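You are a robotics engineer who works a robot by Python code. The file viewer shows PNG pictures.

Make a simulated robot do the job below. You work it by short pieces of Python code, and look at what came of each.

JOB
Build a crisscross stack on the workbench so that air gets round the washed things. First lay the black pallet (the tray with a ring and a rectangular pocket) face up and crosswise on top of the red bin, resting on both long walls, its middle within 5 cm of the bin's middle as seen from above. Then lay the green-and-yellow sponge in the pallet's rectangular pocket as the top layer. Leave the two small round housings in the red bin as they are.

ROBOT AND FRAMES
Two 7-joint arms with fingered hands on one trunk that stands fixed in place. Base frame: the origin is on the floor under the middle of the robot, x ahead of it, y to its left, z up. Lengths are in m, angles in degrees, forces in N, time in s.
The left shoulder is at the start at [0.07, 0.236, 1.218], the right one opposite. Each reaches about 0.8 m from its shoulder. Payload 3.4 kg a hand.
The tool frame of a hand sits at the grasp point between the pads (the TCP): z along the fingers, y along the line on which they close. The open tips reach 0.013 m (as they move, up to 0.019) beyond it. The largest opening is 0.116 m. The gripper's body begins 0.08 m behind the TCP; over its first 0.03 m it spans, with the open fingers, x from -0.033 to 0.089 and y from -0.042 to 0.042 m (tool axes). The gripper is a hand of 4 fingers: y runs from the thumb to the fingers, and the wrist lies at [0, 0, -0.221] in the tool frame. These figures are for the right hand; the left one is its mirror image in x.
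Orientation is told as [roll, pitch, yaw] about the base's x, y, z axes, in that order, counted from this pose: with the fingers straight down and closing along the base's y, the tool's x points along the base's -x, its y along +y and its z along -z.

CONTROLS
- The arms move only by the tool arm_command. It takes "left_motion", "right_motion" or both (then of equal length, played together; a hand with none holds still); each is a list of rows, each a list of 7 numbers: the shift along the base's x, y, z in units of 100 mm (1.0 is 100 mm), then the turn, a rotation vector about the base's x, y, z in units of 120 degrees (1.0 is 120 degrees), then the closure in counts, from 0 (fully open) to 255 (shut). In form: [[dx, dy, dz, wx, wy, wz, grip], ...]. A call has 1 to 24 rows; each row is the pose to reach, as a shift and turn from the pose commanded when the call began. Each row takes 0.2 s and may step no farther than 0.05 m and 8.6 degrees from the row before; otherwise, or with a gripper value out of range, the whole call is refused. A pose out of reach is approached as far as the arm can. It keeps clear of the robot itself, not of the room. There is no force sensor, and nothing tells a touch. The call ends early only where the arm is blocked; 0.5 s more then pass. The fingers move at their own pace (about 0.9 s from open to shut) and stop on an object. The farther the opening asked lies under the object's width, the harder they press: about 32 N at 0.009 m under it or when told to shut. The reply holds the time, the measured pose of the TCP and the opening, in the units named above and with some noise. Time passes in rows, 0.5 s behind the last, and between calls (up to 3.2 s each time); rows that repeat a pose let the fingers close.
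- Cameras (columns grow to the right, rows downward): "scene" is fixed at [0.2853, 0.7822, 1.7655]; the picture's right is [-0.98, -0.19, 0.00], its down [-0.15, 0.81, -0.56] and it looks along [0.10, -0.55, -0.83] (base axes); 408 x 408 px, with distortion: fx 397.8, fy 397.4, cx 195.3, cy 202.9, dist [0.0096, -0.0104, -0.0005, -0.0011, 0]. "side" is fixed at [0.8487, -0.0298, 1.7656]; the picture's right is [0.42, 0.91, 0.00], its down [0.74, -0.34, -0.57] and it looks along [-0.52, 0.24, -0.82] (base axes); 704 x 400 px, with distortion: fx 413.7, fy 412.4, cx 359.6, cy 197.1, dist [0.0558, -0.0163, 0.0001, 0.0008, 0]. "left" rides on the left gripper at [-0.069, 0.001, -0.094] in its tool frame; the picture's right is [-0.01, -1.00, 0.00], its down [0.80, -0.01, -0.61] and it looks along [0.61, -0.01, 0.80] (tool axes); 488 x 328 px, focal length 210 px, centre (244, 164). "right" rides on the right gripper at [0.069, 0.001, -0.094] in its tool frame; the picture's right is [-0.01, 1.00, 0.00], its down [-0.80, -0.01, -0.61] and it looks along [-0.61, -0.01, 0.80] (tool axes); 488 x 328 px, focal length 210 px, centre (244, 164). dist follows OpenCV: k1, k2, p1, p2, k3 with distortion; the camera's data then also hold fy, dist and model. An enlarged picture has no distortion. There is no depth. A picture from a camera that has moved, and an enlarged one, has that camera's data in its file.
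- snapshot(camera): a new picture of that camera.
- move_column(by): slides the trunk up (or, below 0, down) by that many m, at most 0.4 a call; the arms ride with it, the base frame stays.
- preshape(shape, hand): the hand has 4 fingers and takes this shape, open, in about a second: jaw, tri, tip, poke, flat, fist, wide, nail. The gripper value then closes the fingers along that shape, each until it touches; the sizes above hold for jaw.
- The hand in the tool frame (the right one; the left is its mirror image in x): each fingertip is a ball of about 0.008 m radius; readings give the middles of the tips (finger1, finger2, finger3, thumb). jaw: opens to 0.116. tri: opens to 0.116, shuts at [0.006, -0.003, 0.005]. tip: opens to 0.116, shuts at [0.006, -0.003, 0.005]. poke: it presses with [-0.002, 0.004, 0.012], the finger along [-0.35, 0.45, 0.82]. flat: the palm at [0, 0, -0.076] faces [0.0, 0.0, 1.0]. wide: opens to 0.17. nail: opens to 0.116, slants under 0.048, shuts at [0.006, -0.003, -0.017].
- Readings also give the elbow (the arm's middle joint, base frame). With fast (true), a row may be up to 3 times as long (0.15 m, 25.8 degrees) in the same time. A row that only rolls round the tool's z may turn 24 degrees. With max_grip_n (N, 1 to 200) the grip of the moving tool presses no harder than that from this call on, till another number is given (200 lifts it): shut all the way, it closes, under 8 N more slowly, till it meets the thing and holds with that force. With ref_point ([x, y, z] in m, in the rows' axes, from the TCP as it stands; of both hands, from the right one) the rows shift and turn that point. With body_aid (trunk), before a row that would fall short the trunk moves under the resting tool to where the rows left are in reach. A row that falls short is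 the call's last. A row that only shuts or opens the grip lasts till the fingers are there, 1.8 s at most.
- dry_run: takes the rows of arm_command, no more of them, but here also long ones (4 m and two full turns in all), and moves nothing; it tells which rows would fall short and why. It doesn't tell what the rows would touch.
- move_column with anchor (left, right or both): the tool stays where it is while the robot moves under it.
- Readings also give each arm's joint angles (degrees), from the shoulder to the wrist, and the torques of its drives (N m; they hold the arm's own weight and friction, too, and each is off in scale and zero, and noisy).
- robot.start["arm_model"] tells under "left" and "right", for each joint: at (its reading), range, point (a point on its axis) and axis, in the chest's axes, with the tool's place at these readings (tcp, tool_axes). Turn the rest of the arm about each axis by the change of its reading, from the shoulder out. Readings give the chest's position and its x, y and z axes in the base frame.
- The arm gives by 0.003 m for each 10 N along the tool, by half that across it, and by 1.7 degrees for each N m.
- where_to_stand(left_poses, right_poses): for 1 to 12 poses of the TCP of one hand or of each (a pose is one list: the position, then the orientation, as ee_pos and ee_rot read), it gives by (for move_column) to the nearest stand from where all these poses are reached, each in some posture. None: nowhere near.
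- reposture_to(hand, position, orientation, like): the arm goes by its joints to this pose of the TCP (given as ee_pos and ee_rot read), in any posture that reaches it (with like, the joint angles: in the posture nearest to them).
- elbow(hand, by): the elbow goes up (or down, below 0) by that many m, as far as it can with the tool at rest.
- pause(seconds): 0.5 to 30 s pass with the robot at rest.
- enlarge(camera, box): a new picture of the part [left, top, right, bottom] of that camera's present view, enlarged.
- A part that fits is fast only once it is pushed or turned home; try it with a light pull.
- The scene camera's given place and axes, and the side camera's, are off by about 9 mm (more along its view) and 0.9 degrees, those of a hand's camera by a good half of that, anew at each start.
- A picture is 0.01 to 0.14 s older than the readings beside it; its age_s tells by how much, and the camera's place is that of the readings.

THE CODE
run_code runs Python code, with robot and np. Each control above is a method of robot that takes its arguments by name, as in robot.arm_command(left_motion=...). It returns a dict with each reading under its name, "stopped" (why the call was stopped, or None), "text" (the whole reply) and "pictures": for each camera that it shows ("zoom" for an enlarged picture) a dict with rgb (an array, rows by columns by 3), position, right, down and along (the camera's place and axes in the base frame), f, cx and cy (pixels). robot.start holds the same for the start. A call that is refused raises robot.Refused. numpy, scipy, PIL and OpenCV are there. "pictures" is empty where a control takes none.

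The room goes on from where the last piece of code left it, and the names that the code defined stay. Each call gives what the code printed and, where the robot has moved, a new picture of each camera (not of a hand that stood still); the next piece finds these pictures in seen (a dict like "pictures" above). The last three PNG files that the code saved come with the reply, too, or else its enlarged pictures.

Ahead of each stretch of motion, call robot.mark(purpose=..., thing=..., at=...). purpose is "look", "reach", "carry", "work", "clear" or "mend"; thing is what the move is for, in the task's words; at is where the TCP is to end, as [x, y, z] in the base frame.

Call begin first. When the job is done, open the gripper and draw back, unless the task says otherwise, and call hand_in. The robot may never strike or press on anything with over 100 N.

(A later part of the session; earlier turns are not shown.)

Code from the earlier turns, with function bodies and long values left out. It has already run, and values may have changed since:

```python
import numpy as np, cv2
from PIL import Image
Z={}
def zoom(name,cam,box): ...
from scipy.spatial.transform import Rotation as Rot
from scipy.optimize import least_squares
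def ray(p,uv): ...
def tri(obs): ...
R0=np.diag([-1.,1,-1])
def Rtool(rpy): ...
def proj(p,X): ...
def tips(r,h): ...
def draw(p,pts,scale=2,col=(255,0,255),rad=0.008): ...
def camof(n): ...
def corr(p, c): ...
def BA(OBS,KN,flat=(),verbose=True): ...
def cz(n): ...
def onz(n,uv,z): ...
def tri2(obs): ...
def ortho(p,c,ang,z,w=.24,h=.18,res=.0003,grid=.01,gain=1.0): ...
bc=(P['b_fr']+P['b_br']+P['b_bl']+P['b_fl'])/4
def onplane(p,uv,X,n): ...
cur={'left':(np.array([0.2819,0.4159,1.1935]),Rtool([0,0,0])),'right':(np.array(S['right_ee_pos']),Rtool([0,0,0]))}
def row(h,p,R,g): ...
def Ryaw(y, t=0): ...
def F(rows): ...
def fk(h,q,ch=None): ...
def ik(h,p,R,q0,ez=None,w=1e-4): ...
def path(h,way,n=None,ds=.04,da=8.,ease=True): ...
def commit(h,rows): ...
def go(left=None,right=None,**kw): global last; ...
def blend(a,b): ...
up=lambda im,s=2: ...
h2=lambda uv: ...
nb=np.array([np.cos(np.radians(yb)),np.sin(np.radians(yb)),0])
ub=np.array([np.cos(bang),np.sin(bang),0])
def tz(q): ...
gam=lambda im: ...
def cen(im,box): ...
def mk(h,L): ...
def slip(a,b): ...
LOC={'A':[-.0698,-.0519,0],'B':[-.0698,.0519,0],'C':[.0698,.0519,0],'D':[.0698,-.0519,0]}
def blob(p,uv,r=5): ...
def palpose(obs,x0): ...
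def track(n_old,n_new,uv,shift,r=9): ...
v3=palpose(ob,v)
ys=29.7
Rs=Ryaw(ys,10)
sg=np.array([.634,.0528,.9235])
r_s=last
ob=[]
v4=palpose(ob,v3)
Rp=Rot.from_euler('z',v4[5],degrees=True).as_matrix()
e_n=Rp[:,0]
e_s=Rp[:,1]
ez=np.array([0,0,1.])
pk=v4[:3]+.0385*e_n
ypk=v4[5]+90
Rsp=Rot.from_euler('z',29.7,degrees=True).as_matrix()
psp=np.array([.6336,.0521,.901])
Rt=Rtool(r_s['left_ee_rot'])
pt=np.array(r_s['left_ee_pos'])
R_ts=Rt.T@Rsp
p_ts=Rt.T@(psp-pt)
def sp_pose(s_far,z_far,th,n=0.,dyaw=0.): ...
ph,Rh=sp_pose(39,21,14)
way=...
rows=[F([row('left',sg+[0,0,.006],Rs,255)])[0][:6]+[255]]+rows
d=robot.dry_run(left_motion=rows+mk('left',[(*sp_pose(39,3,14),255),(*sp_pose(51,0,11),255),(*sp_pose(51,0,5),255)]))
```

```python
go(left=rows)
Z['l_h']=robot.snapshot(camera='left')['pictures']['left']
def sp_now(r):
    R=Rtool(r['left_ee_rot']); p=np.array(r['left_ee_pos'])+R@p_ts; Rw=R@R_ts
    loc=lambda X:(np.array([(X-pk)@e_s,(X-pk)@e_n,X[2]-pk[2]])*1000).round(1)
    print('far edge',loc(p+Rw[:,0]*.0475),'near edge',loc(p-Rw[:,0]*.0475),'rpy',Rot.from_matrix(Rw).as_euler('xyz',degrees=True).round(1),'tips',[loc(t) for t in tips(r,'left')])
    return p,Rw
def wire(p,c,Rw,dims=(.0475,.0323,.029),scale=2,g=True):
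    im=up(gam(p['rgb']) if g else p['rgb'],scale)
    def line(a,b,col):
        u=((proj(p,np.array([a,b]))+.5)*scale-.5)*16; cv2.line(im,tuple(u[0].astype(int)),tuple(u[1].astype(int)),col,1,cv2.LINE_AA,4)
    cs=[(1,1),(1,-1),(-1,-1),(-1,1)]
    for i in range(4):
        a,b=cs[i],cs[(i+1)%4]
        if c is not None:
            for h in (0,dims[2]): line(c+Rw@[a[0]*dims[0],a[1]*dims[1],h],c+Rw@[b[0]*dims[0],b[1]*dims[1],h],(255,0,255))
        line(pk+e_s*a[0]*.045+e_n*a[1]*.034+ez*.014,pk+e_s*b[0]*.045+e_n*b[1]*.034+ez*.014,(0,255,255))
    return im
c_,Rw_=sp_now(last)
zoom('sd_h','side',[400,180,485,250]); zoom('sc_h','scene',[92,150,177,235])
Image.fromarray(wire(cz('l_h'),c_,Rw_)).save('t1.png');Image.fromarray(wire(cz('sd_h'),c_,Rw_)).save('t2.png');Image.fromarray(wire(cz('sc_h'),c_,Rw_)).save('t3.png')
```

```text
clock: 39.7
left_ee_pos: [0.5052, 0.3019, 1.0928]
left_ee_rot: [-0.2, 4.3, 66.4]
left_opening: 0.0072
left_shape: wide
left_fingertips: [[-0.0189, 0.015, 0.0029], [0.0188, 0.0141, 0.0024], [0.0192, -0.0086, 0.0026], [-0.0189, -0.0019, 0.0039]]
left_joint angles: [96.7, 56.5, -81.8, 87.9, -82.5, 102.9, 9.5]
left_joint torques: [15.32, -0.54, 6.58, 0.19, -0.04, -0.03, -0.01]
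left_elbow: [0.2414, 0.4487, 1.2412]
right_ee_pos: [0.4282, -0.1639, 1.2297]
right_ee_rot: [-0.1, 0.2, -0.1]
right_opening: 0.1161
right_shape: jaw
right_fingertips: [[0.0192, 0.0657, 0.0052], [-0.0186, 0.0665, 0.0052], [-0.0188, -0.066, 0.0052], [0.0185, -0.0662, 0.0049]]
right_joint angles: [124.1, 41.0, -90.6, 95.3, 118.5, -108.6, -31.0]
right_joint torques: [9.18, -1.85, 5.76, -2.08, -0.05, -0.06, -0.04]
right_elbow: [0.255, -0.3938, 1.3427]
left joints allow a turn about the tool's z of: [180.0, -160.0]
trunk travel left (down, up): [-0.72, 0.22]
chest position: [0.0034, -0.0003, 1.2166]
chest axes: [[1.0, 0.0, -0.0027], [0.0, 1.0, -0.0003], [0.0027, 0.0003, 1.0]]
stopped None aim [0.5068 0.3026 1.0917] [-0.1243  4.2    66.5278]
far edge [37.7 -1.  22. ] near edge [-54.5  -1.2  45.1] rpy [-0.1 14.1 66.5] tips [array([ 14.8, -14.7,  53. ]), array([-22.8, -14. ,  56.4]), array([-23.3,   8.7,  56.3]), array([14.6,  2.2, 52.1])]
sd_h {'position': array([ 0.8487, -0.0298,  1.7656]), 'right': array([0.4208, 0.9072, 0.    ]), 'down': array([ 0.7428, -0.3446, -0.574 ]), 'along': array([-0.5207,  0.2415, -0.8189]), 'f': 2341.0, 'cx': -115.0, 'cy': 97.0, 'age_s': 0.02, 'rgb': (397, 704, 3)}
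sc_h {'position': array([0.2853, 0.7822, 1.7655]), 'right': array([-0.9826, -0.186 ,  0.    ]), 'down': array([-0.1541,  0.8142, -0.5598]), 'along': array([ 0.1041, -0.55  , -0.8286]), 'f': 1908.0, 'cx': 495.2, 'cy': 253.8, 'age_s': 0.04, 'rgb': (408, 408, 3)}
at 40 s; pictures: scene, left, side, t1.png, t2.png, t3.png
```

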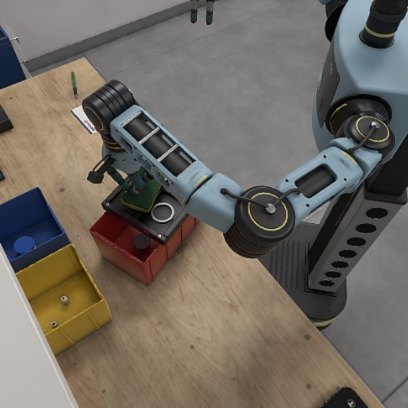

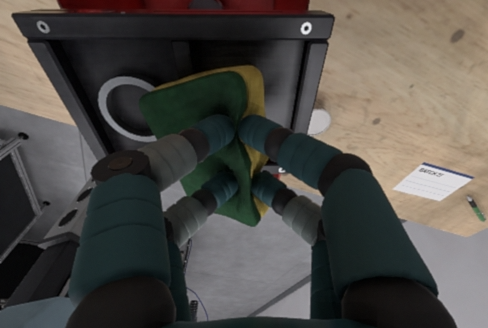

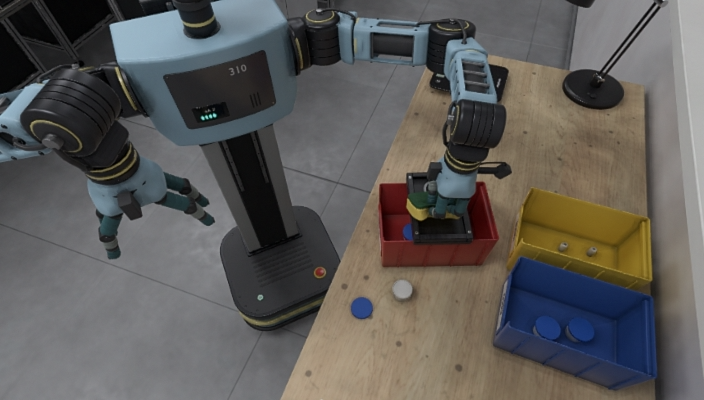

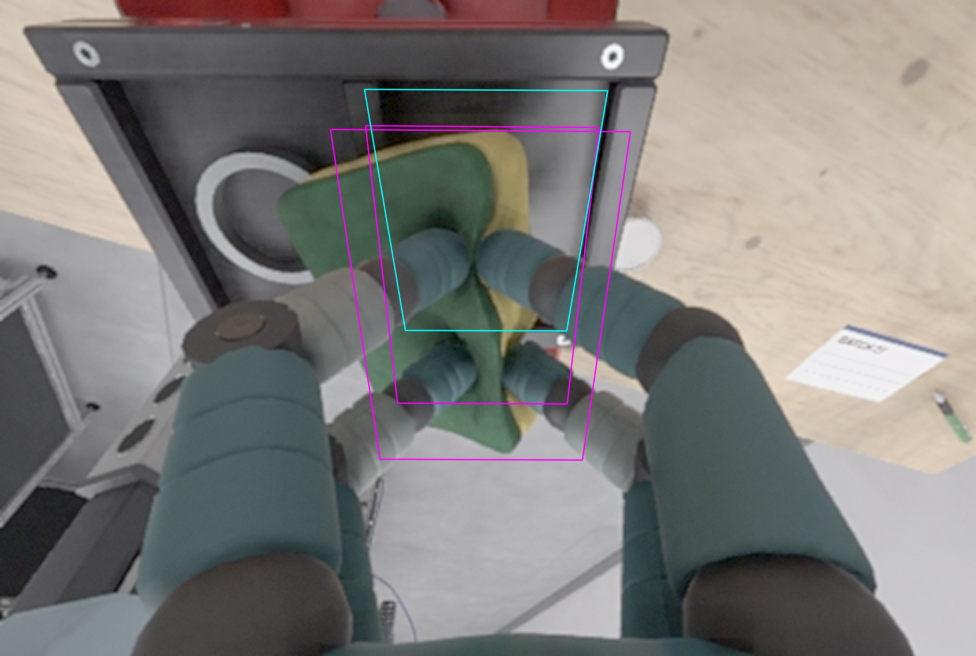

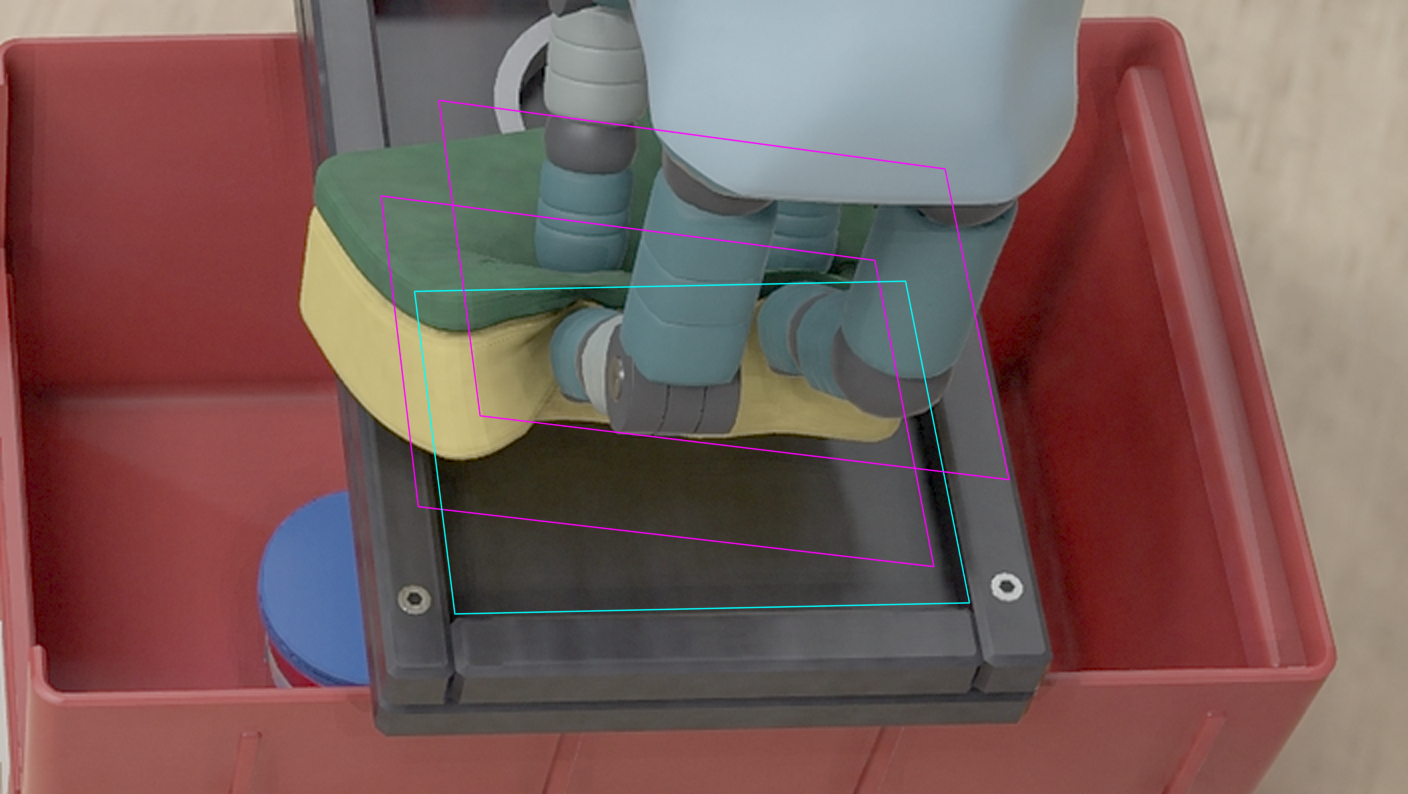

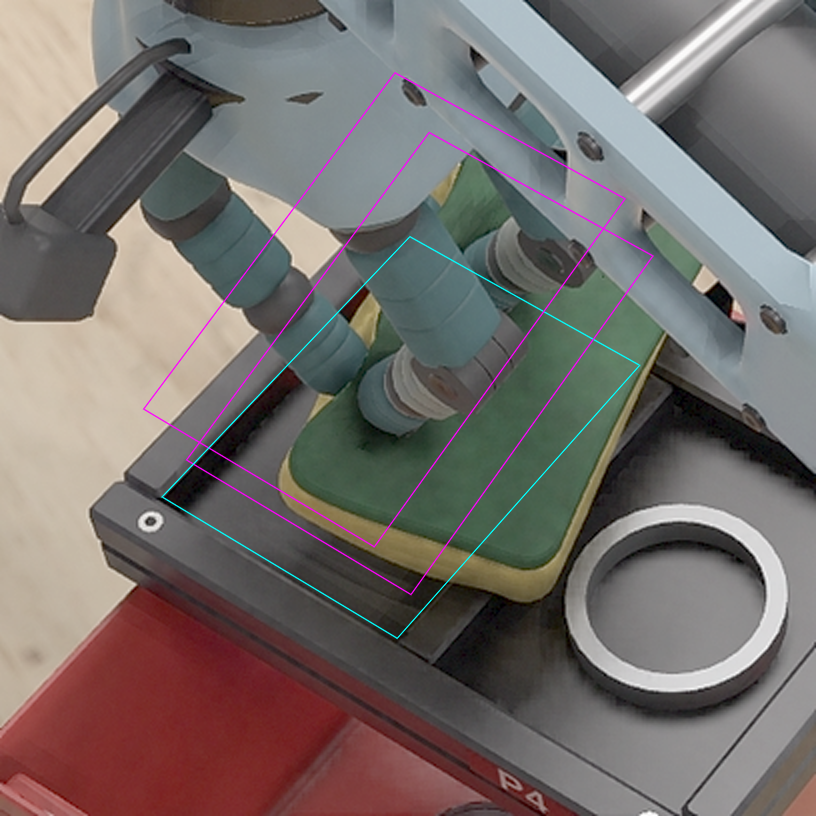

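```python
r_h=last
zoom('l_h2','left',[120,45,300,240]); zoom('sd_h2','side',[400,180,470,230]); zoom('sc_h2','scene',[110,158,175,223])
def gridim(p,s=2):
    im=up(gam(p['rgb']),s)
    for x in range(0,im.shape[1],100): cv2.line(im,(x,0),(x,10),(255,255,0)); cv2.putText(im,str(x),(x+2,22),0,.4,(255,255,0))
    for y in range(0,im.shape[0],100): cv2.line(im,(0,y),(10,y),(255,255,0)); cv2.putText(im,str(y),(12,y+4),0,.4,(255,255,0))
    return im
Image.fromarray(gridim(Z['l_h2'],3)).save('t1.png');Image.fromarray(gridim(Z['sd_h2'])).save('t2.png');Image.fromarray(gridim(Z['sc_h2'])).save('t3.png')
```

```text
l_h2 {'position': array([0.5357, 0.3705, 1.1836]), 'right': array([ 0.9199, -0.3924,  0.0008]), 'down': array([-0.2937, -0.6872,  0.6645]), 'along': array([-0.2601, -0.6114, -0.7474]), 'f': 353.0, 'cx': 301.2, 'cy': 200.2, 'age_s': 0.045, 'rgb': (328, 488, 3)}
sd_h2 {'position': array([ 0.8487, -0.0298,  1.7656]), 'right': array([0.4208, 0.9072, 0.    ]), 'down': array([ 0.7428, -0.3446, -0.574 ]), 'along': array([-0.5207,  0.2415, -0.8189]), 'f': 3276.6, 'cx': -243.3, 'cy': 135.8, 'age_s': 0.02, 'rgb': (397, 704, 3)}
sc_h2 {'position': array([0.2853, 0.7822, 1.7655]), 'right': array([-0.9826, -0.186 ,  0.    ]), 'down': array([-0.1541,  0.8142, -0.5598]), 'along': array([ 0.1041, -0.55  , -0.8286]), 'f': 2493.2, 'cx': 534.6, 'cy': 281.7, 'age_s': 0.04, 'rgb': (408, 408, 3)}
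at 40 s; pictures: t1.png, t2.png, t3.png
```

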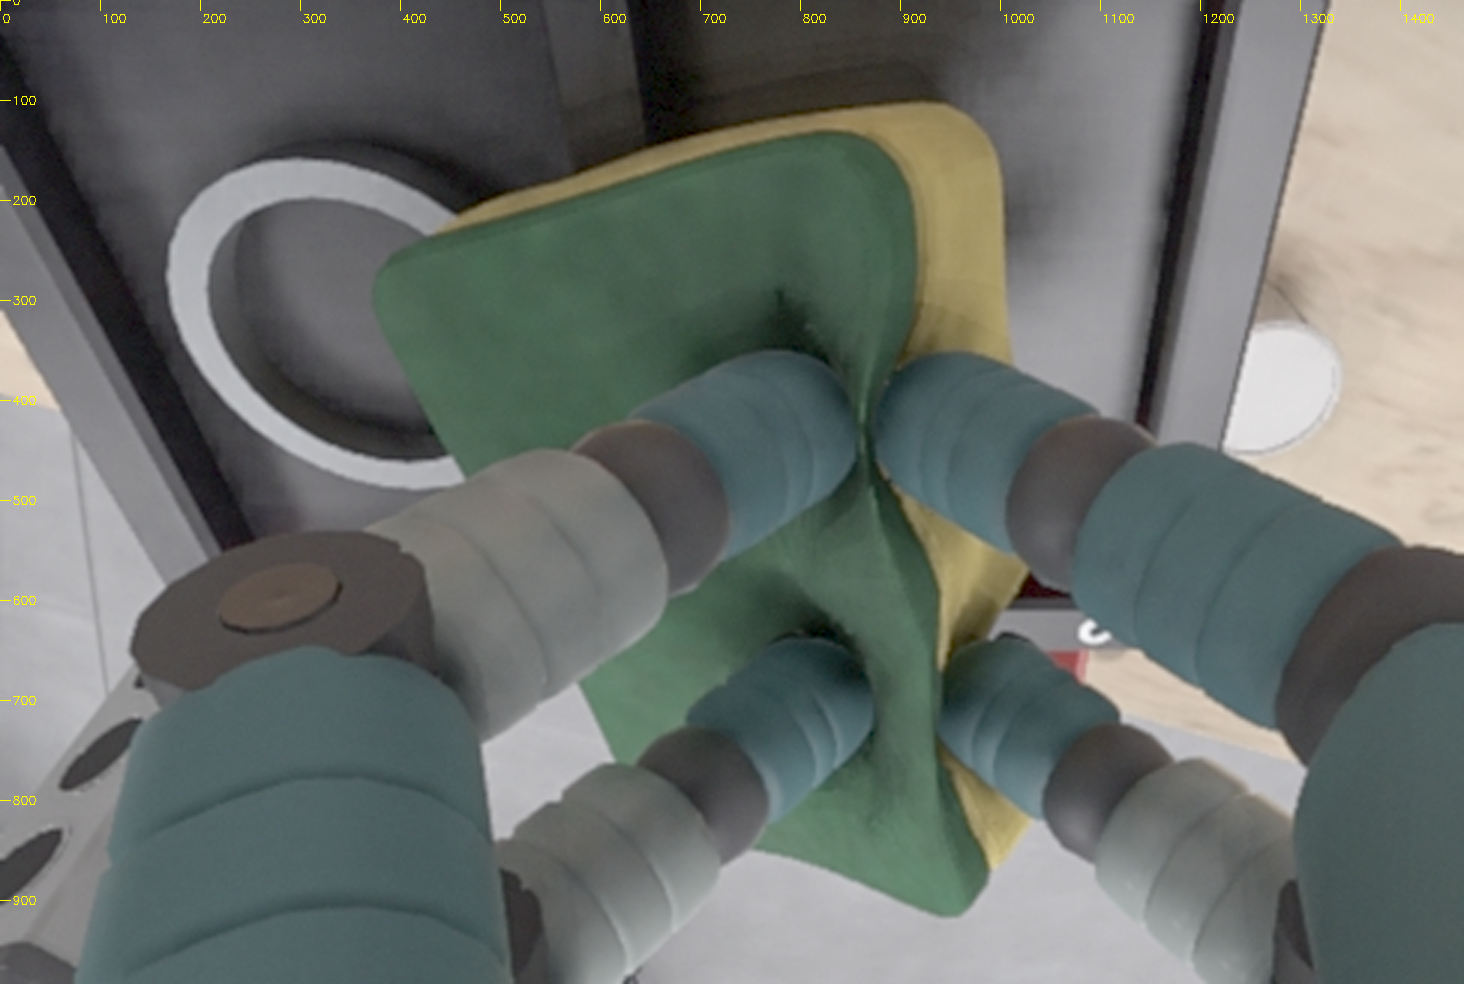

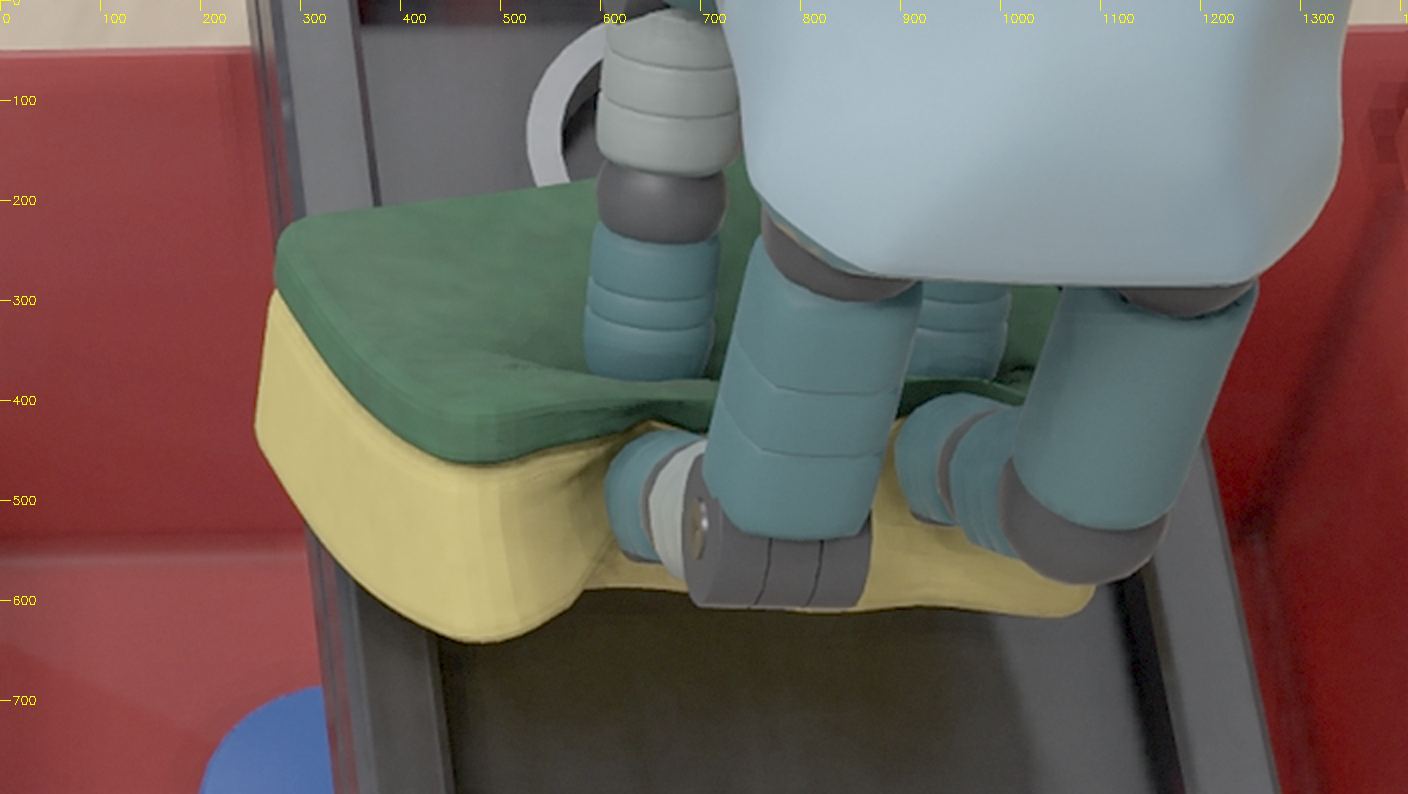

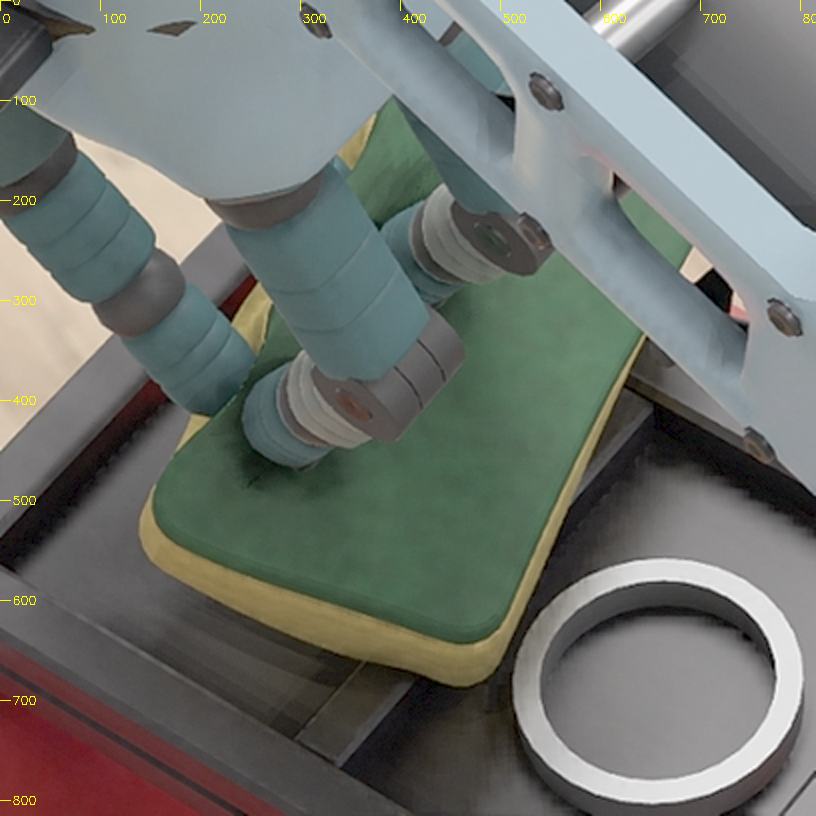

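```python
CO={'FRt':[.0454,-.0303,.0285],'FLt':[.0454,.0303,.0285],'NRt':[-.0454,-.0303,.0285],'NLt':[-.0454,.0303,.0285],
    'FRb':[.0454,-.0303,.001],'FLb':[.0454,.0303,.001],'NRb':[-.0454,-.0303,.001],'NLb':[-.0454,.0303,.001]}
def spfit(obs,x0):
    def res(v):
        R=Rot.from_euler('xyz',v[3:],degrees=True).as_matrix()
        return np.concatenate([(proj(cz(n),v[:3]+R@CO[k])[0]-np.array(uv)/s)*np.linalg.norm(v[:3]-Z[n]['position'])/Z[n]['f']*1000 for k,n,uv,s in obs])
    s=least_squares(res,x0,x_scale=[.001]*3+[1]*3); print('res mm',s.fun.round(1).reshape(-1,2).tolist()); return s.x
ob=[('FRt','l_h2',(885,160),3),('FLt','l_h2',(383,272),3),('NRt','l_h2',(962,910),3),('FRb','l_h2',(975,120),3),
    ('NLt','sd_h2',(288,228),2),('NRt','sd_h2',(450,420),2),('NLb','sd_h2',(256,430),2),('NRb','sd_h2',(450,635),2),('FRb','sd_h2',(1085,608),2),
    ('FRt','sc_h2',(165,510),2),('FLt','sc_h2',(487,622),2),('FLb','sc_h2',(480,682),2),('FRb','sc_h2',(143,545),2)]
vs=spfit(ob,np.r_[c_,-25,14,70]); print(vs)
Rw=Rot.from_euler('xyz',vs[3:],degrees=True).as_matrix()
loc=lambda X:(np.array([(X-pk)@e_s,(X-pk)@e_n,X[2]-pk[2]])*1000).round(1)
for k in CO:
    o=[(n,np.array(uv)/s) for kk,n,uv,s in ob if kk==k]
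    print(k,loc(vs[:3]+Rw@CO[k]),loc(tri2(o)[0]) if len(o)>1 else '')
print('tips in sponge frame',[(Rw.T@(t-vs[:3])*1000).round(1) for t in tips(r_h,'left')])
Image.fromarray(wire(cz('l_h2'),vs[:3],Rw)).save('t1.png');Image.fromarray(wire(cz('sd_h2'),vs[:3],Rw)).save('t2.png');Image.fromarray(wire(cz('sc_h2'),vs[:3],Rw)).save('t3.png')
```

```text
res mm [[-6.2, 3.1], [2.0, -2.7], [4.7, 2.5], [-2.0, 2.4], [-1.2, -2.1], [3.8, 4.9], [-2.1, -4.1], [-2.1, 2.2], [0.0, 0.6], [-1.8, -1.0], [-0.3, 6.6], [-3.9, 1.1], [-1.1, -1.2]]
[  0.49     0.2934   1.0595 -23.215   14.096   78.1421]
FRt [37.8 -4.7 50.1] [34.8 -1.3 40. ]
FLt [ 21.  -58.1  26.9] [ 19.9 -57.4  33.8]
NRt [-48.5  12.8  72.2] [-50.5   7.5  69.6]
NLt [-65.3 -40.6  49. ] 
FRb [33.9  7.1 25.5] [34.4  6.9 24.6]
FLb [ 17.1 -46.3   2.4] 
NRb [-52.4  24.7  47.7] 
NLb [-69.2 -28.7  24.5] 
tips in sponge frame [array([ 24.7, -16.3,  32.2]), array([-11.9,  -7.8,  29.6]), array([-16.8, -27.6,  19.7]), array([ 21.5, -30.8,  24.1])]
at 40 s; pictures: t1.png, t2.png, t3.png
```

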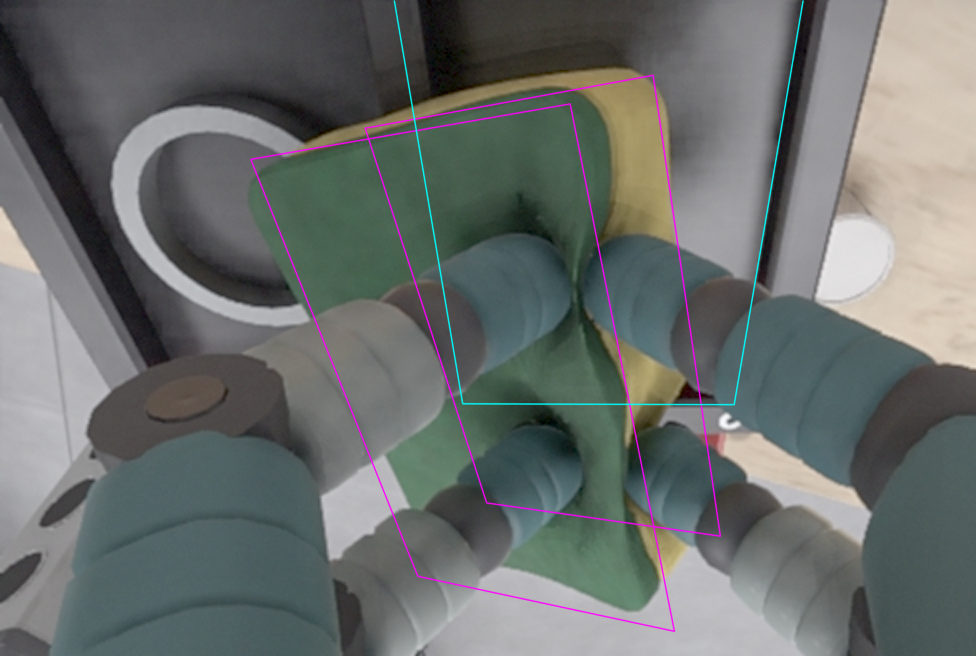

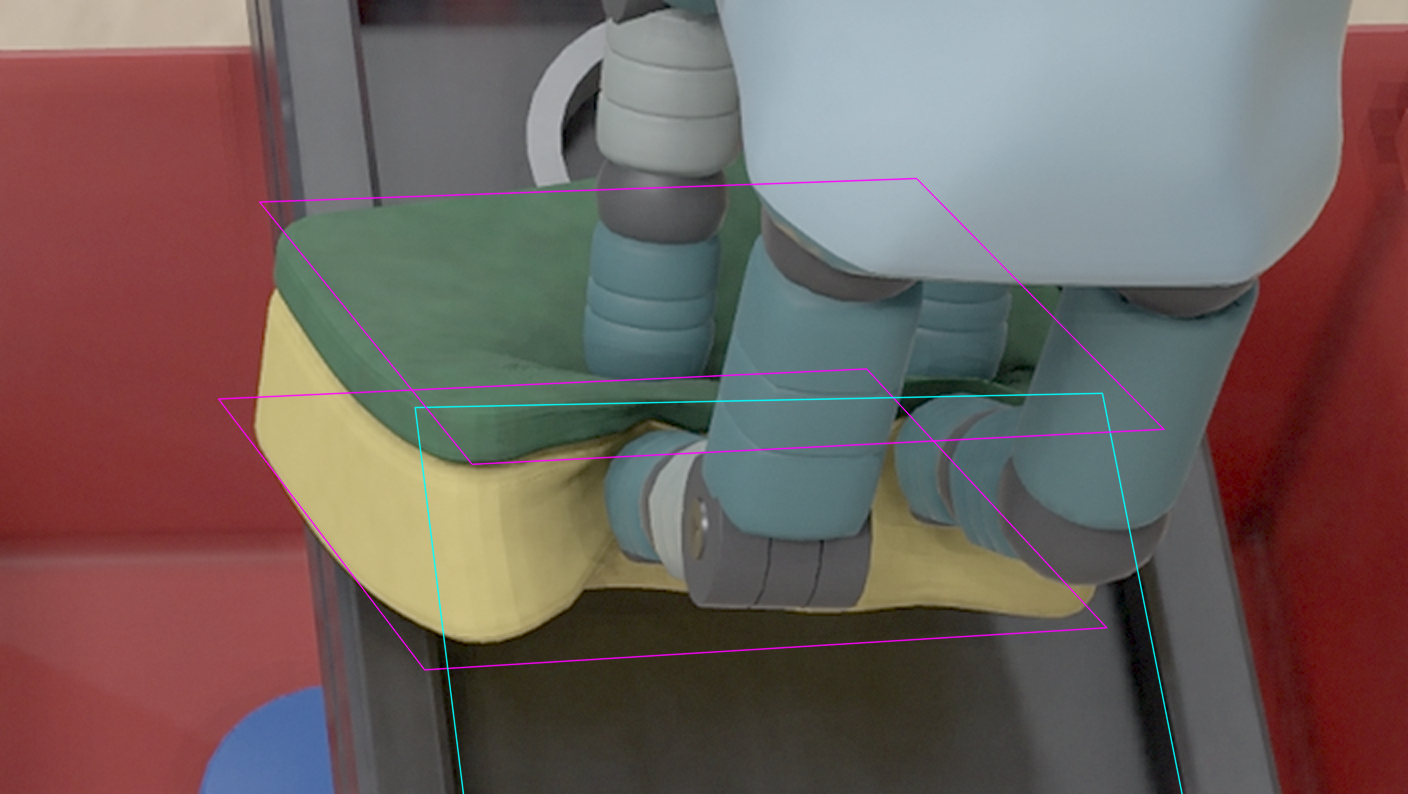

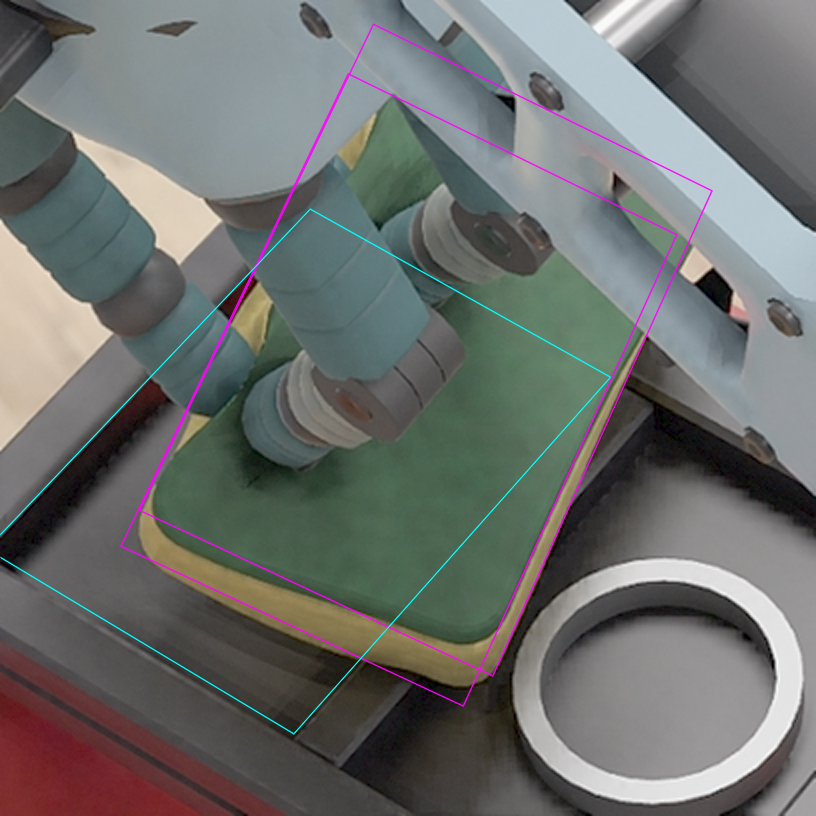

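```python
Rt=Rtool(r_h['left_ee_rot']); pt=np.array(r_h['left_ee_pos'])
R_ts=Rt.T@Rw; p_ts=Rt.T@(vs[:3]-pt)
def sp_pose(s_far,z_far,th,n=0.,dyaw=0.,roll=0.):
    Rw=Rot.from_euler('xyz',[roll,th,ypk+dyaw],degrees=True).as_matrix()
    pw=pk+e_s*s_far/1000+ez*z_far/1000+e_n*n/1000-Rw[:,0]*.0475
    R=Rw@R_ts.T
    return pw-R@p_ts,R
off=cur['left'][0]-pt; print('aim minus measured',off)
p1,R1=sp_pose(31,25,14,n=-17,dyaw=7,roll=-10); p2,R2=sp_pose(38,21,13,n=0,roll=1)
print(p1,p2,Rot.from_matrix(R2@R0.T).as_euler('xyz',degrees=True))
robot.mark(purpose='mend',thing='green-and-yellow sponge',at=[float(x) for x in p2])
rows=path('left',[(p1+off,R1,255),(p2+off,R2,255)],ds=.01,da=5.5); print(len(rows))
for r_ in rows:
    p=cur['left'][0]+np.array(r_[:3])/10-off; R=Rot.from_rotvec(np.array(r_[3:6])*120,degrees=True).as_matrix()@cur['left'][1]
    print([loc(p+R@(p_ts+R_ts@CO[k])).tolist() for k in ('FLb','FRb','NLb','NRb')])
d=robot.dry_run(left_motion=rows+mk('left',[(*sp_pose(39,3,13),255),(*sp_pose(51,0,11),255),(*sp_pose(51,0,2),255)])); print(d['text'])
if 'every row is in reach' in d['text']:
    go(left=rows); r_h=last
    c_,Rw_=sp_now(last)
    zoom('l_h2','left',[100,40,320,260]); zoom('sd_h2','side',[403,188,483,245]); zoom('sc_h2','scene',[98,155,168,225])
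    Image.fromarray(wire(cz('l_h2'),c_,Rw_,scale=3)).save('t1.png');Image.fromarray(wire(cz('sd_h2'),c_,Rw_)).save('t2.png');Image.fromarray(wire(cz('sc_h2'),c_,Rw_)).save('t3.png')
```

```text
aim minus measured [ 0.0016  0.0007 -0.0011]
[0.5132 0.3007 1.1014] [0.531  0.2957 1.0923] [23.097   8.7165 51.8096]
6
[[18.0, -47.7, 8.0], [33.7, 7.2, 28.2], [-68.5, -31.1, 30.1], [-52.8, 23.8, 50.4]]
[[20.7, -48.0, 16.1], [33.7, 9.3, 31.1], [-66.2, -34.1, 38.2], [-53.3, 23.1, 53.2]]
[[24.5, -46.3, 21.5], [34.1, 12.7, 31.5], [-63.0, -35.7, 43.5], [-53.4, 23.3, 53.5]]
[[29.0, -41.8, 24.1], [34.8, 18.3, 29.4], [-59.0, -35.1, 45.6], [-53.2, 25.0, 50.8]]
[[33.7, -34.7, 24.0], [35.6, 25.9, 25.0], [-54.6, -32.3, 44.8], [-52.8, 28.3, 45.8]]
[[36.3, -30.3, 23.0], [36.1, 30.3, 21.9], [-52.2, -30.3, 43.4], [-52.4, 30.3, 42.4]]
every row is in reach
left fingertips at the last pose, as now bent (base frame): [[0.531, 0.325, 1.07], [0.509, 0.294, 1.069], [0.526, 0.281, 1.059], [0.544, 0.315, 1.063]]
clock: 41.4
left_ee_pos: [0.5314, 0.2949, 1.0942]
left_ee_rot: [23.2, 8.9, 52.0]
left_opening: 0.0034
left_shape: wide
left_fingertips: [[-0.0189, 0.015, 0.0029], [0.0191, 0.014, 0.0033], [0.0188, -0.0076, 0.003], [-0.0192, -0.0009, 0.0042]]
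left_joint angles: [107.0, 26.2, -111.3, 46.7, -69.9, 115.4, -22.0]
left_joint torques: [22.12, -0.67, 4.53, -0.67, -0.04, 0.22, 0.04]
left_elbow: [0.3189, 0.3304, 1.2834]
right_ee_pos: [0.4282, -0.1643, 1.2296]
right_ee_rot: [-0.1, 0.2, -0.1]
right_opening: 0.1161
right_shape: jaw
right_fingertips: [[0.0192, 0.0657, 0.0052], [-0.0186, 0.0665, 0.0052], [-0.0188, -0.066, 0.0052], [0.0185, -0.0662, 0.0049]]
right_joint angles: [124.2, 41.0, -90.5, 95.4, 118.6, -108.7, -30.9]
right_joint torques: [8.88, -2.03, 5.73, -2.32, -0.04, -0.06, -0.07]
right_elbow: [0.2537, -0.3957, 1.3409]
left joints allow a turn about the tool's z of: [150.0, -200.0]
trunk travel left (down, up): [-0.72, 0.22]
chest position: [0.003, 0.0004, 1.2157]
chest axes: [[1.0, 0.0, -0.0031], [0.0, 1.0, -0.0001], [0.0031, 0.0001, 1.0]]
stopped None aim [0.5326 0.2964 1.0912] [23.097   8.7165 51.8096]
far edge [37.2  0.5 22.8] near edge [-55.3   0.8  44.5] rpy [ 1.1 13.2 66.8] tips [array([22.4, 17.4, 59.1]), array([-14.3,   8.6,  64.2]), array([-20.3,  27.7,  56. ]), array([18. , 30.8, 51.7])]
l_h2 {'position': array([0.6109, 0.3364, 1.1683]), 'right': array([ 0.6929, -0.6057, -0.3911]), 'down': array([-0.2367, -0.7034,  0.6702]), 'along': array([-0.6811, -0.3718, -0.6308]), 'f': 312.9, 'cx': 294.7, 'cy': 184.9, 'age_s': 0.031, 'rgb': (328, 488, 3)}
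sd_h2 {'position': array([ 0.8487, -0.0298,  1.7656]), 'right': array([0.4208, 0.9072, 0.    ]), 'down': array([ 0.7428, -0.3446, -0.574 ]), 'along': array([-0.5207,  0.2415, -0.8189]), 'f': 2873.5, 'cx': -224.8, 'cy': 63.5, 'age_s': 0.039, 'rgb': (397, 704, 3)}
sc_h2 {'position': array([0.2853, 0.7822, 1.7655]), 'right': array([-0.9826, -0.186 ,  0.    ]), 'down': array([-0.1541,  0.8142, -0.5598]), 'along': array([ 0.1041, -0.55  , -0.8286]), 'f': 2317.0, 'cx': 566.2, 'cy': 278.9, 'age_s': 0.026, 'rgb': (408, 408, 3)}
at 41 s; pictures: scene, left, side, t1.png, t2.png, t3.png
```

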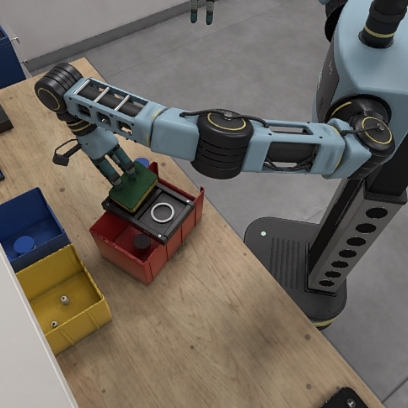

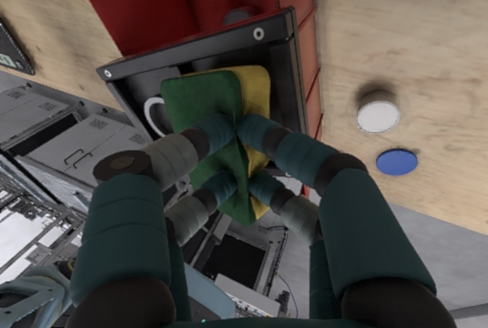

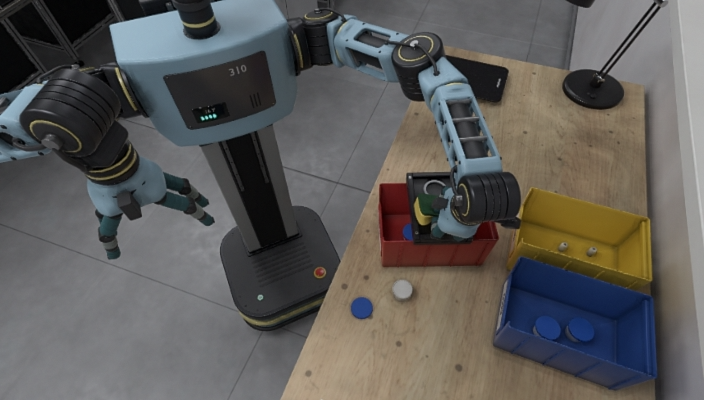

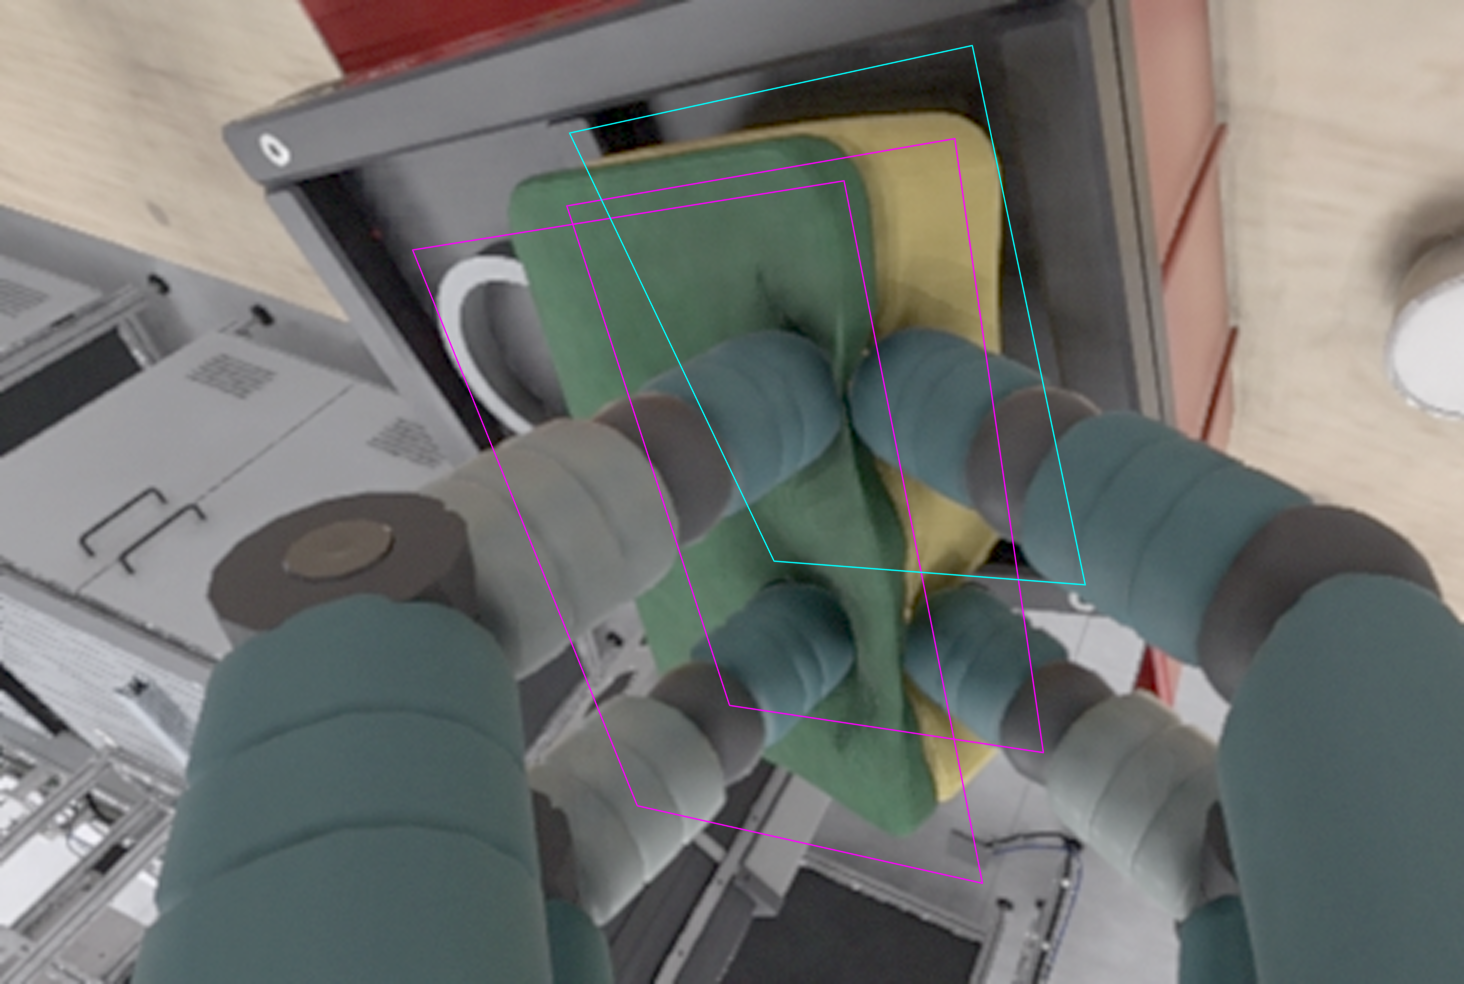

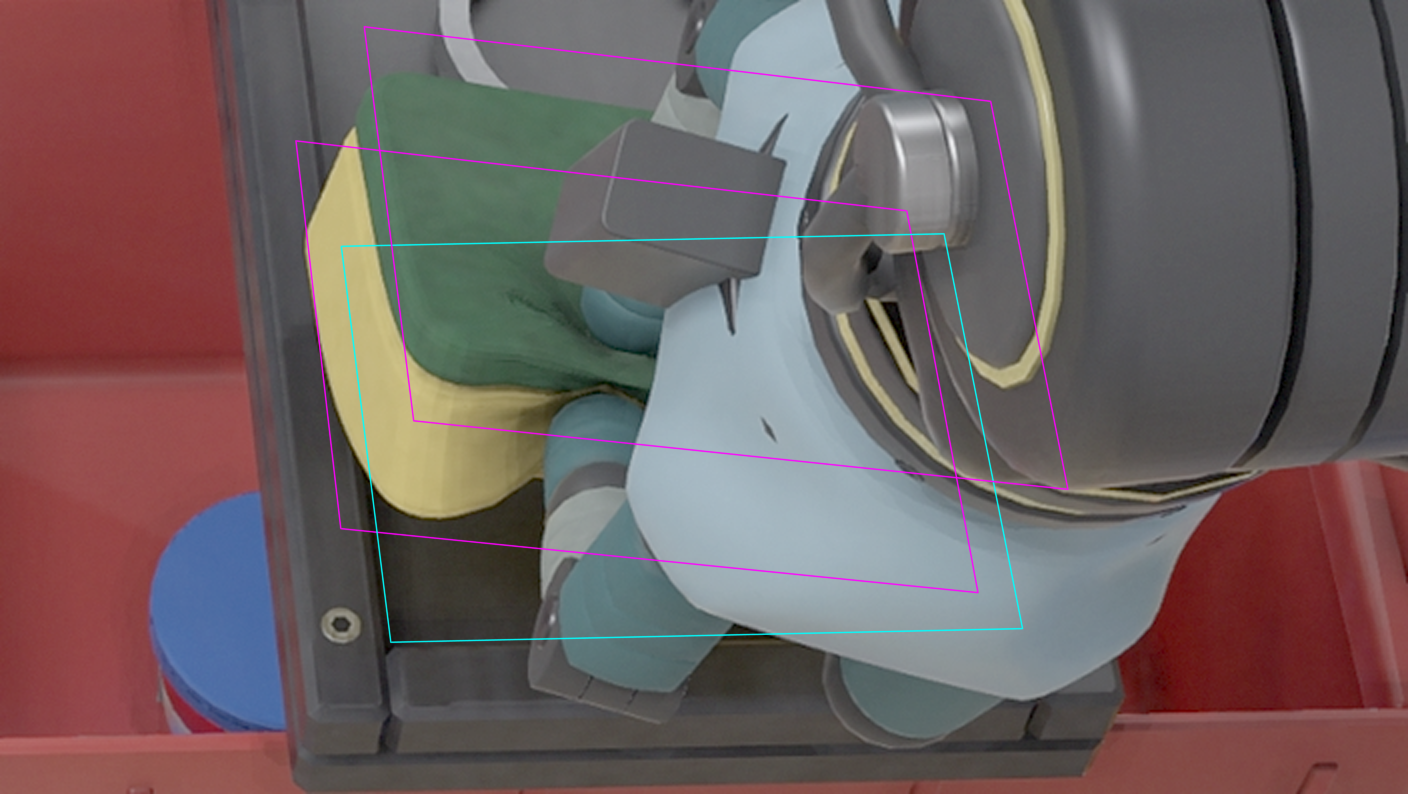

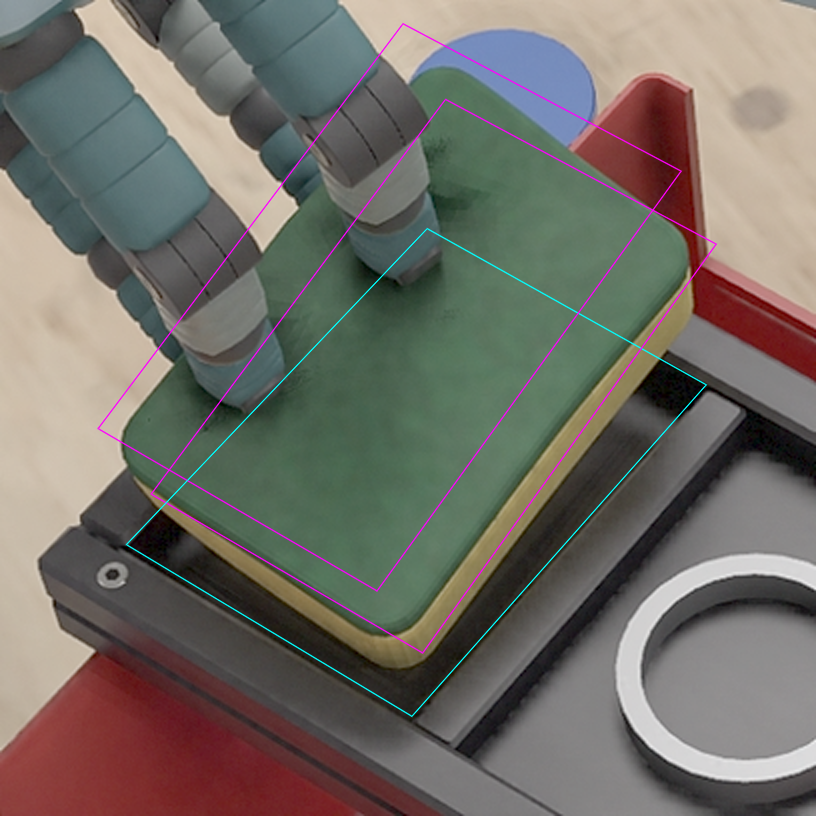

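```python
ob=[('FLt','l_h2',(517,192),3),('FRt','l_h2',(850,152),3),('NRt','l_h2',(908,832),3),('FRb','l_h2',(978,125),3),
    ('NLt','sd_h2',(378,82),2),('NRt','sd_h2',(428,345),2),('NLb','sd_h2',(306,245),2),('NRb','sd_h2',(395,505),2),
    ('FRt','sc_h2',(128,440),2),('FLt','sc_h2',(390,612),2),('NLt','sc_h2',(686,245),2),('NRt','sc_h2',(438,70),2),('FLb','sc_h2',(402,668),2),('NLb','sc_h2',(693,310),2)]
vs=spfit(ob,np.r_[c_,-10,14,67]); print(vs)
Rw=Rot.from_euler('xyz',vs[3:],degrees=True).as_matrix()
for k in CO:
    o=[(n,np.array(uv)/s) for kk,n,uv,s in ob if kk==k]
    print(k,loc(vs[:3]+Rw@CO[k]),(loc(tri2(o)[0]),tri2(o)[1]) if len(o)>1 else '')
print('tips in sponge frame',[(Rw.T@(t-vs[:3])*1000).round(1) for t in tips(r_h,'left')])
Image.fromarray(wire(cz('l_h2'),vs[:3],Rw)).save('t1.png');Image.fromarray(wire(cz('sd_h2'),vs[:3],Rw)).save('t2.png');Image.fromarray(wire(cz('sc_h2'),vs[:3],Rw)).save('t3.png')
```

```text
res mm [[0.9, -0.8], [-3.9, 3.3], [1.9, 1.0], [1.0, 1.8], [-0.4, -0.0], [1.5, 3.5], [0.8, -3.3], [-3.9, 1.0], [-2.2, 1.4], [-1.3, 5.8], [0.6, 2.0], [-2.1, -0.6], [-0.9, 1.1], [0.1, -2.3]]
[  0.5076   0.2966   1.0598 -14.8487  14.7313  63.1693]
FRt [43.6 29.7 47. ] (array([42.1, 30.6, 44.1]), [0.002, 0.002])
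FLt [ 43.2 -29.   32. ] (array([ 41.3, -27.9,  35.3]), [0.0023, 0.0023])
NRt [-44.   24.4  70.1] (array([-44.7,  21.7,  70. ]), [0.0009, 0.0011, 0.0006])
NLt [-44.4 -34.3  55.1] (array([-44.7, -33.3,  56.8]), [0.0003, 0.0003])
FRb [36.4 36.3 21.3] 
FLb [ 36.  -22.4   6.3] 
NRb [-51.2  31.   44.4] 
NLb [-51.6 -27.7  29.4] (array([-51.9, -27. ,  24.7]), [0.0, 0.0])
tips in sponge frame [array([ 21.1, -21.3,  37.2]), array([-16.1, -13.8,  34.5]), array([-18.7, -30.2,  20.7]), array([ 19.5, -32.4,  25.9])]
at 41 s; pictures: t1.png, t2.png, t3.png
```

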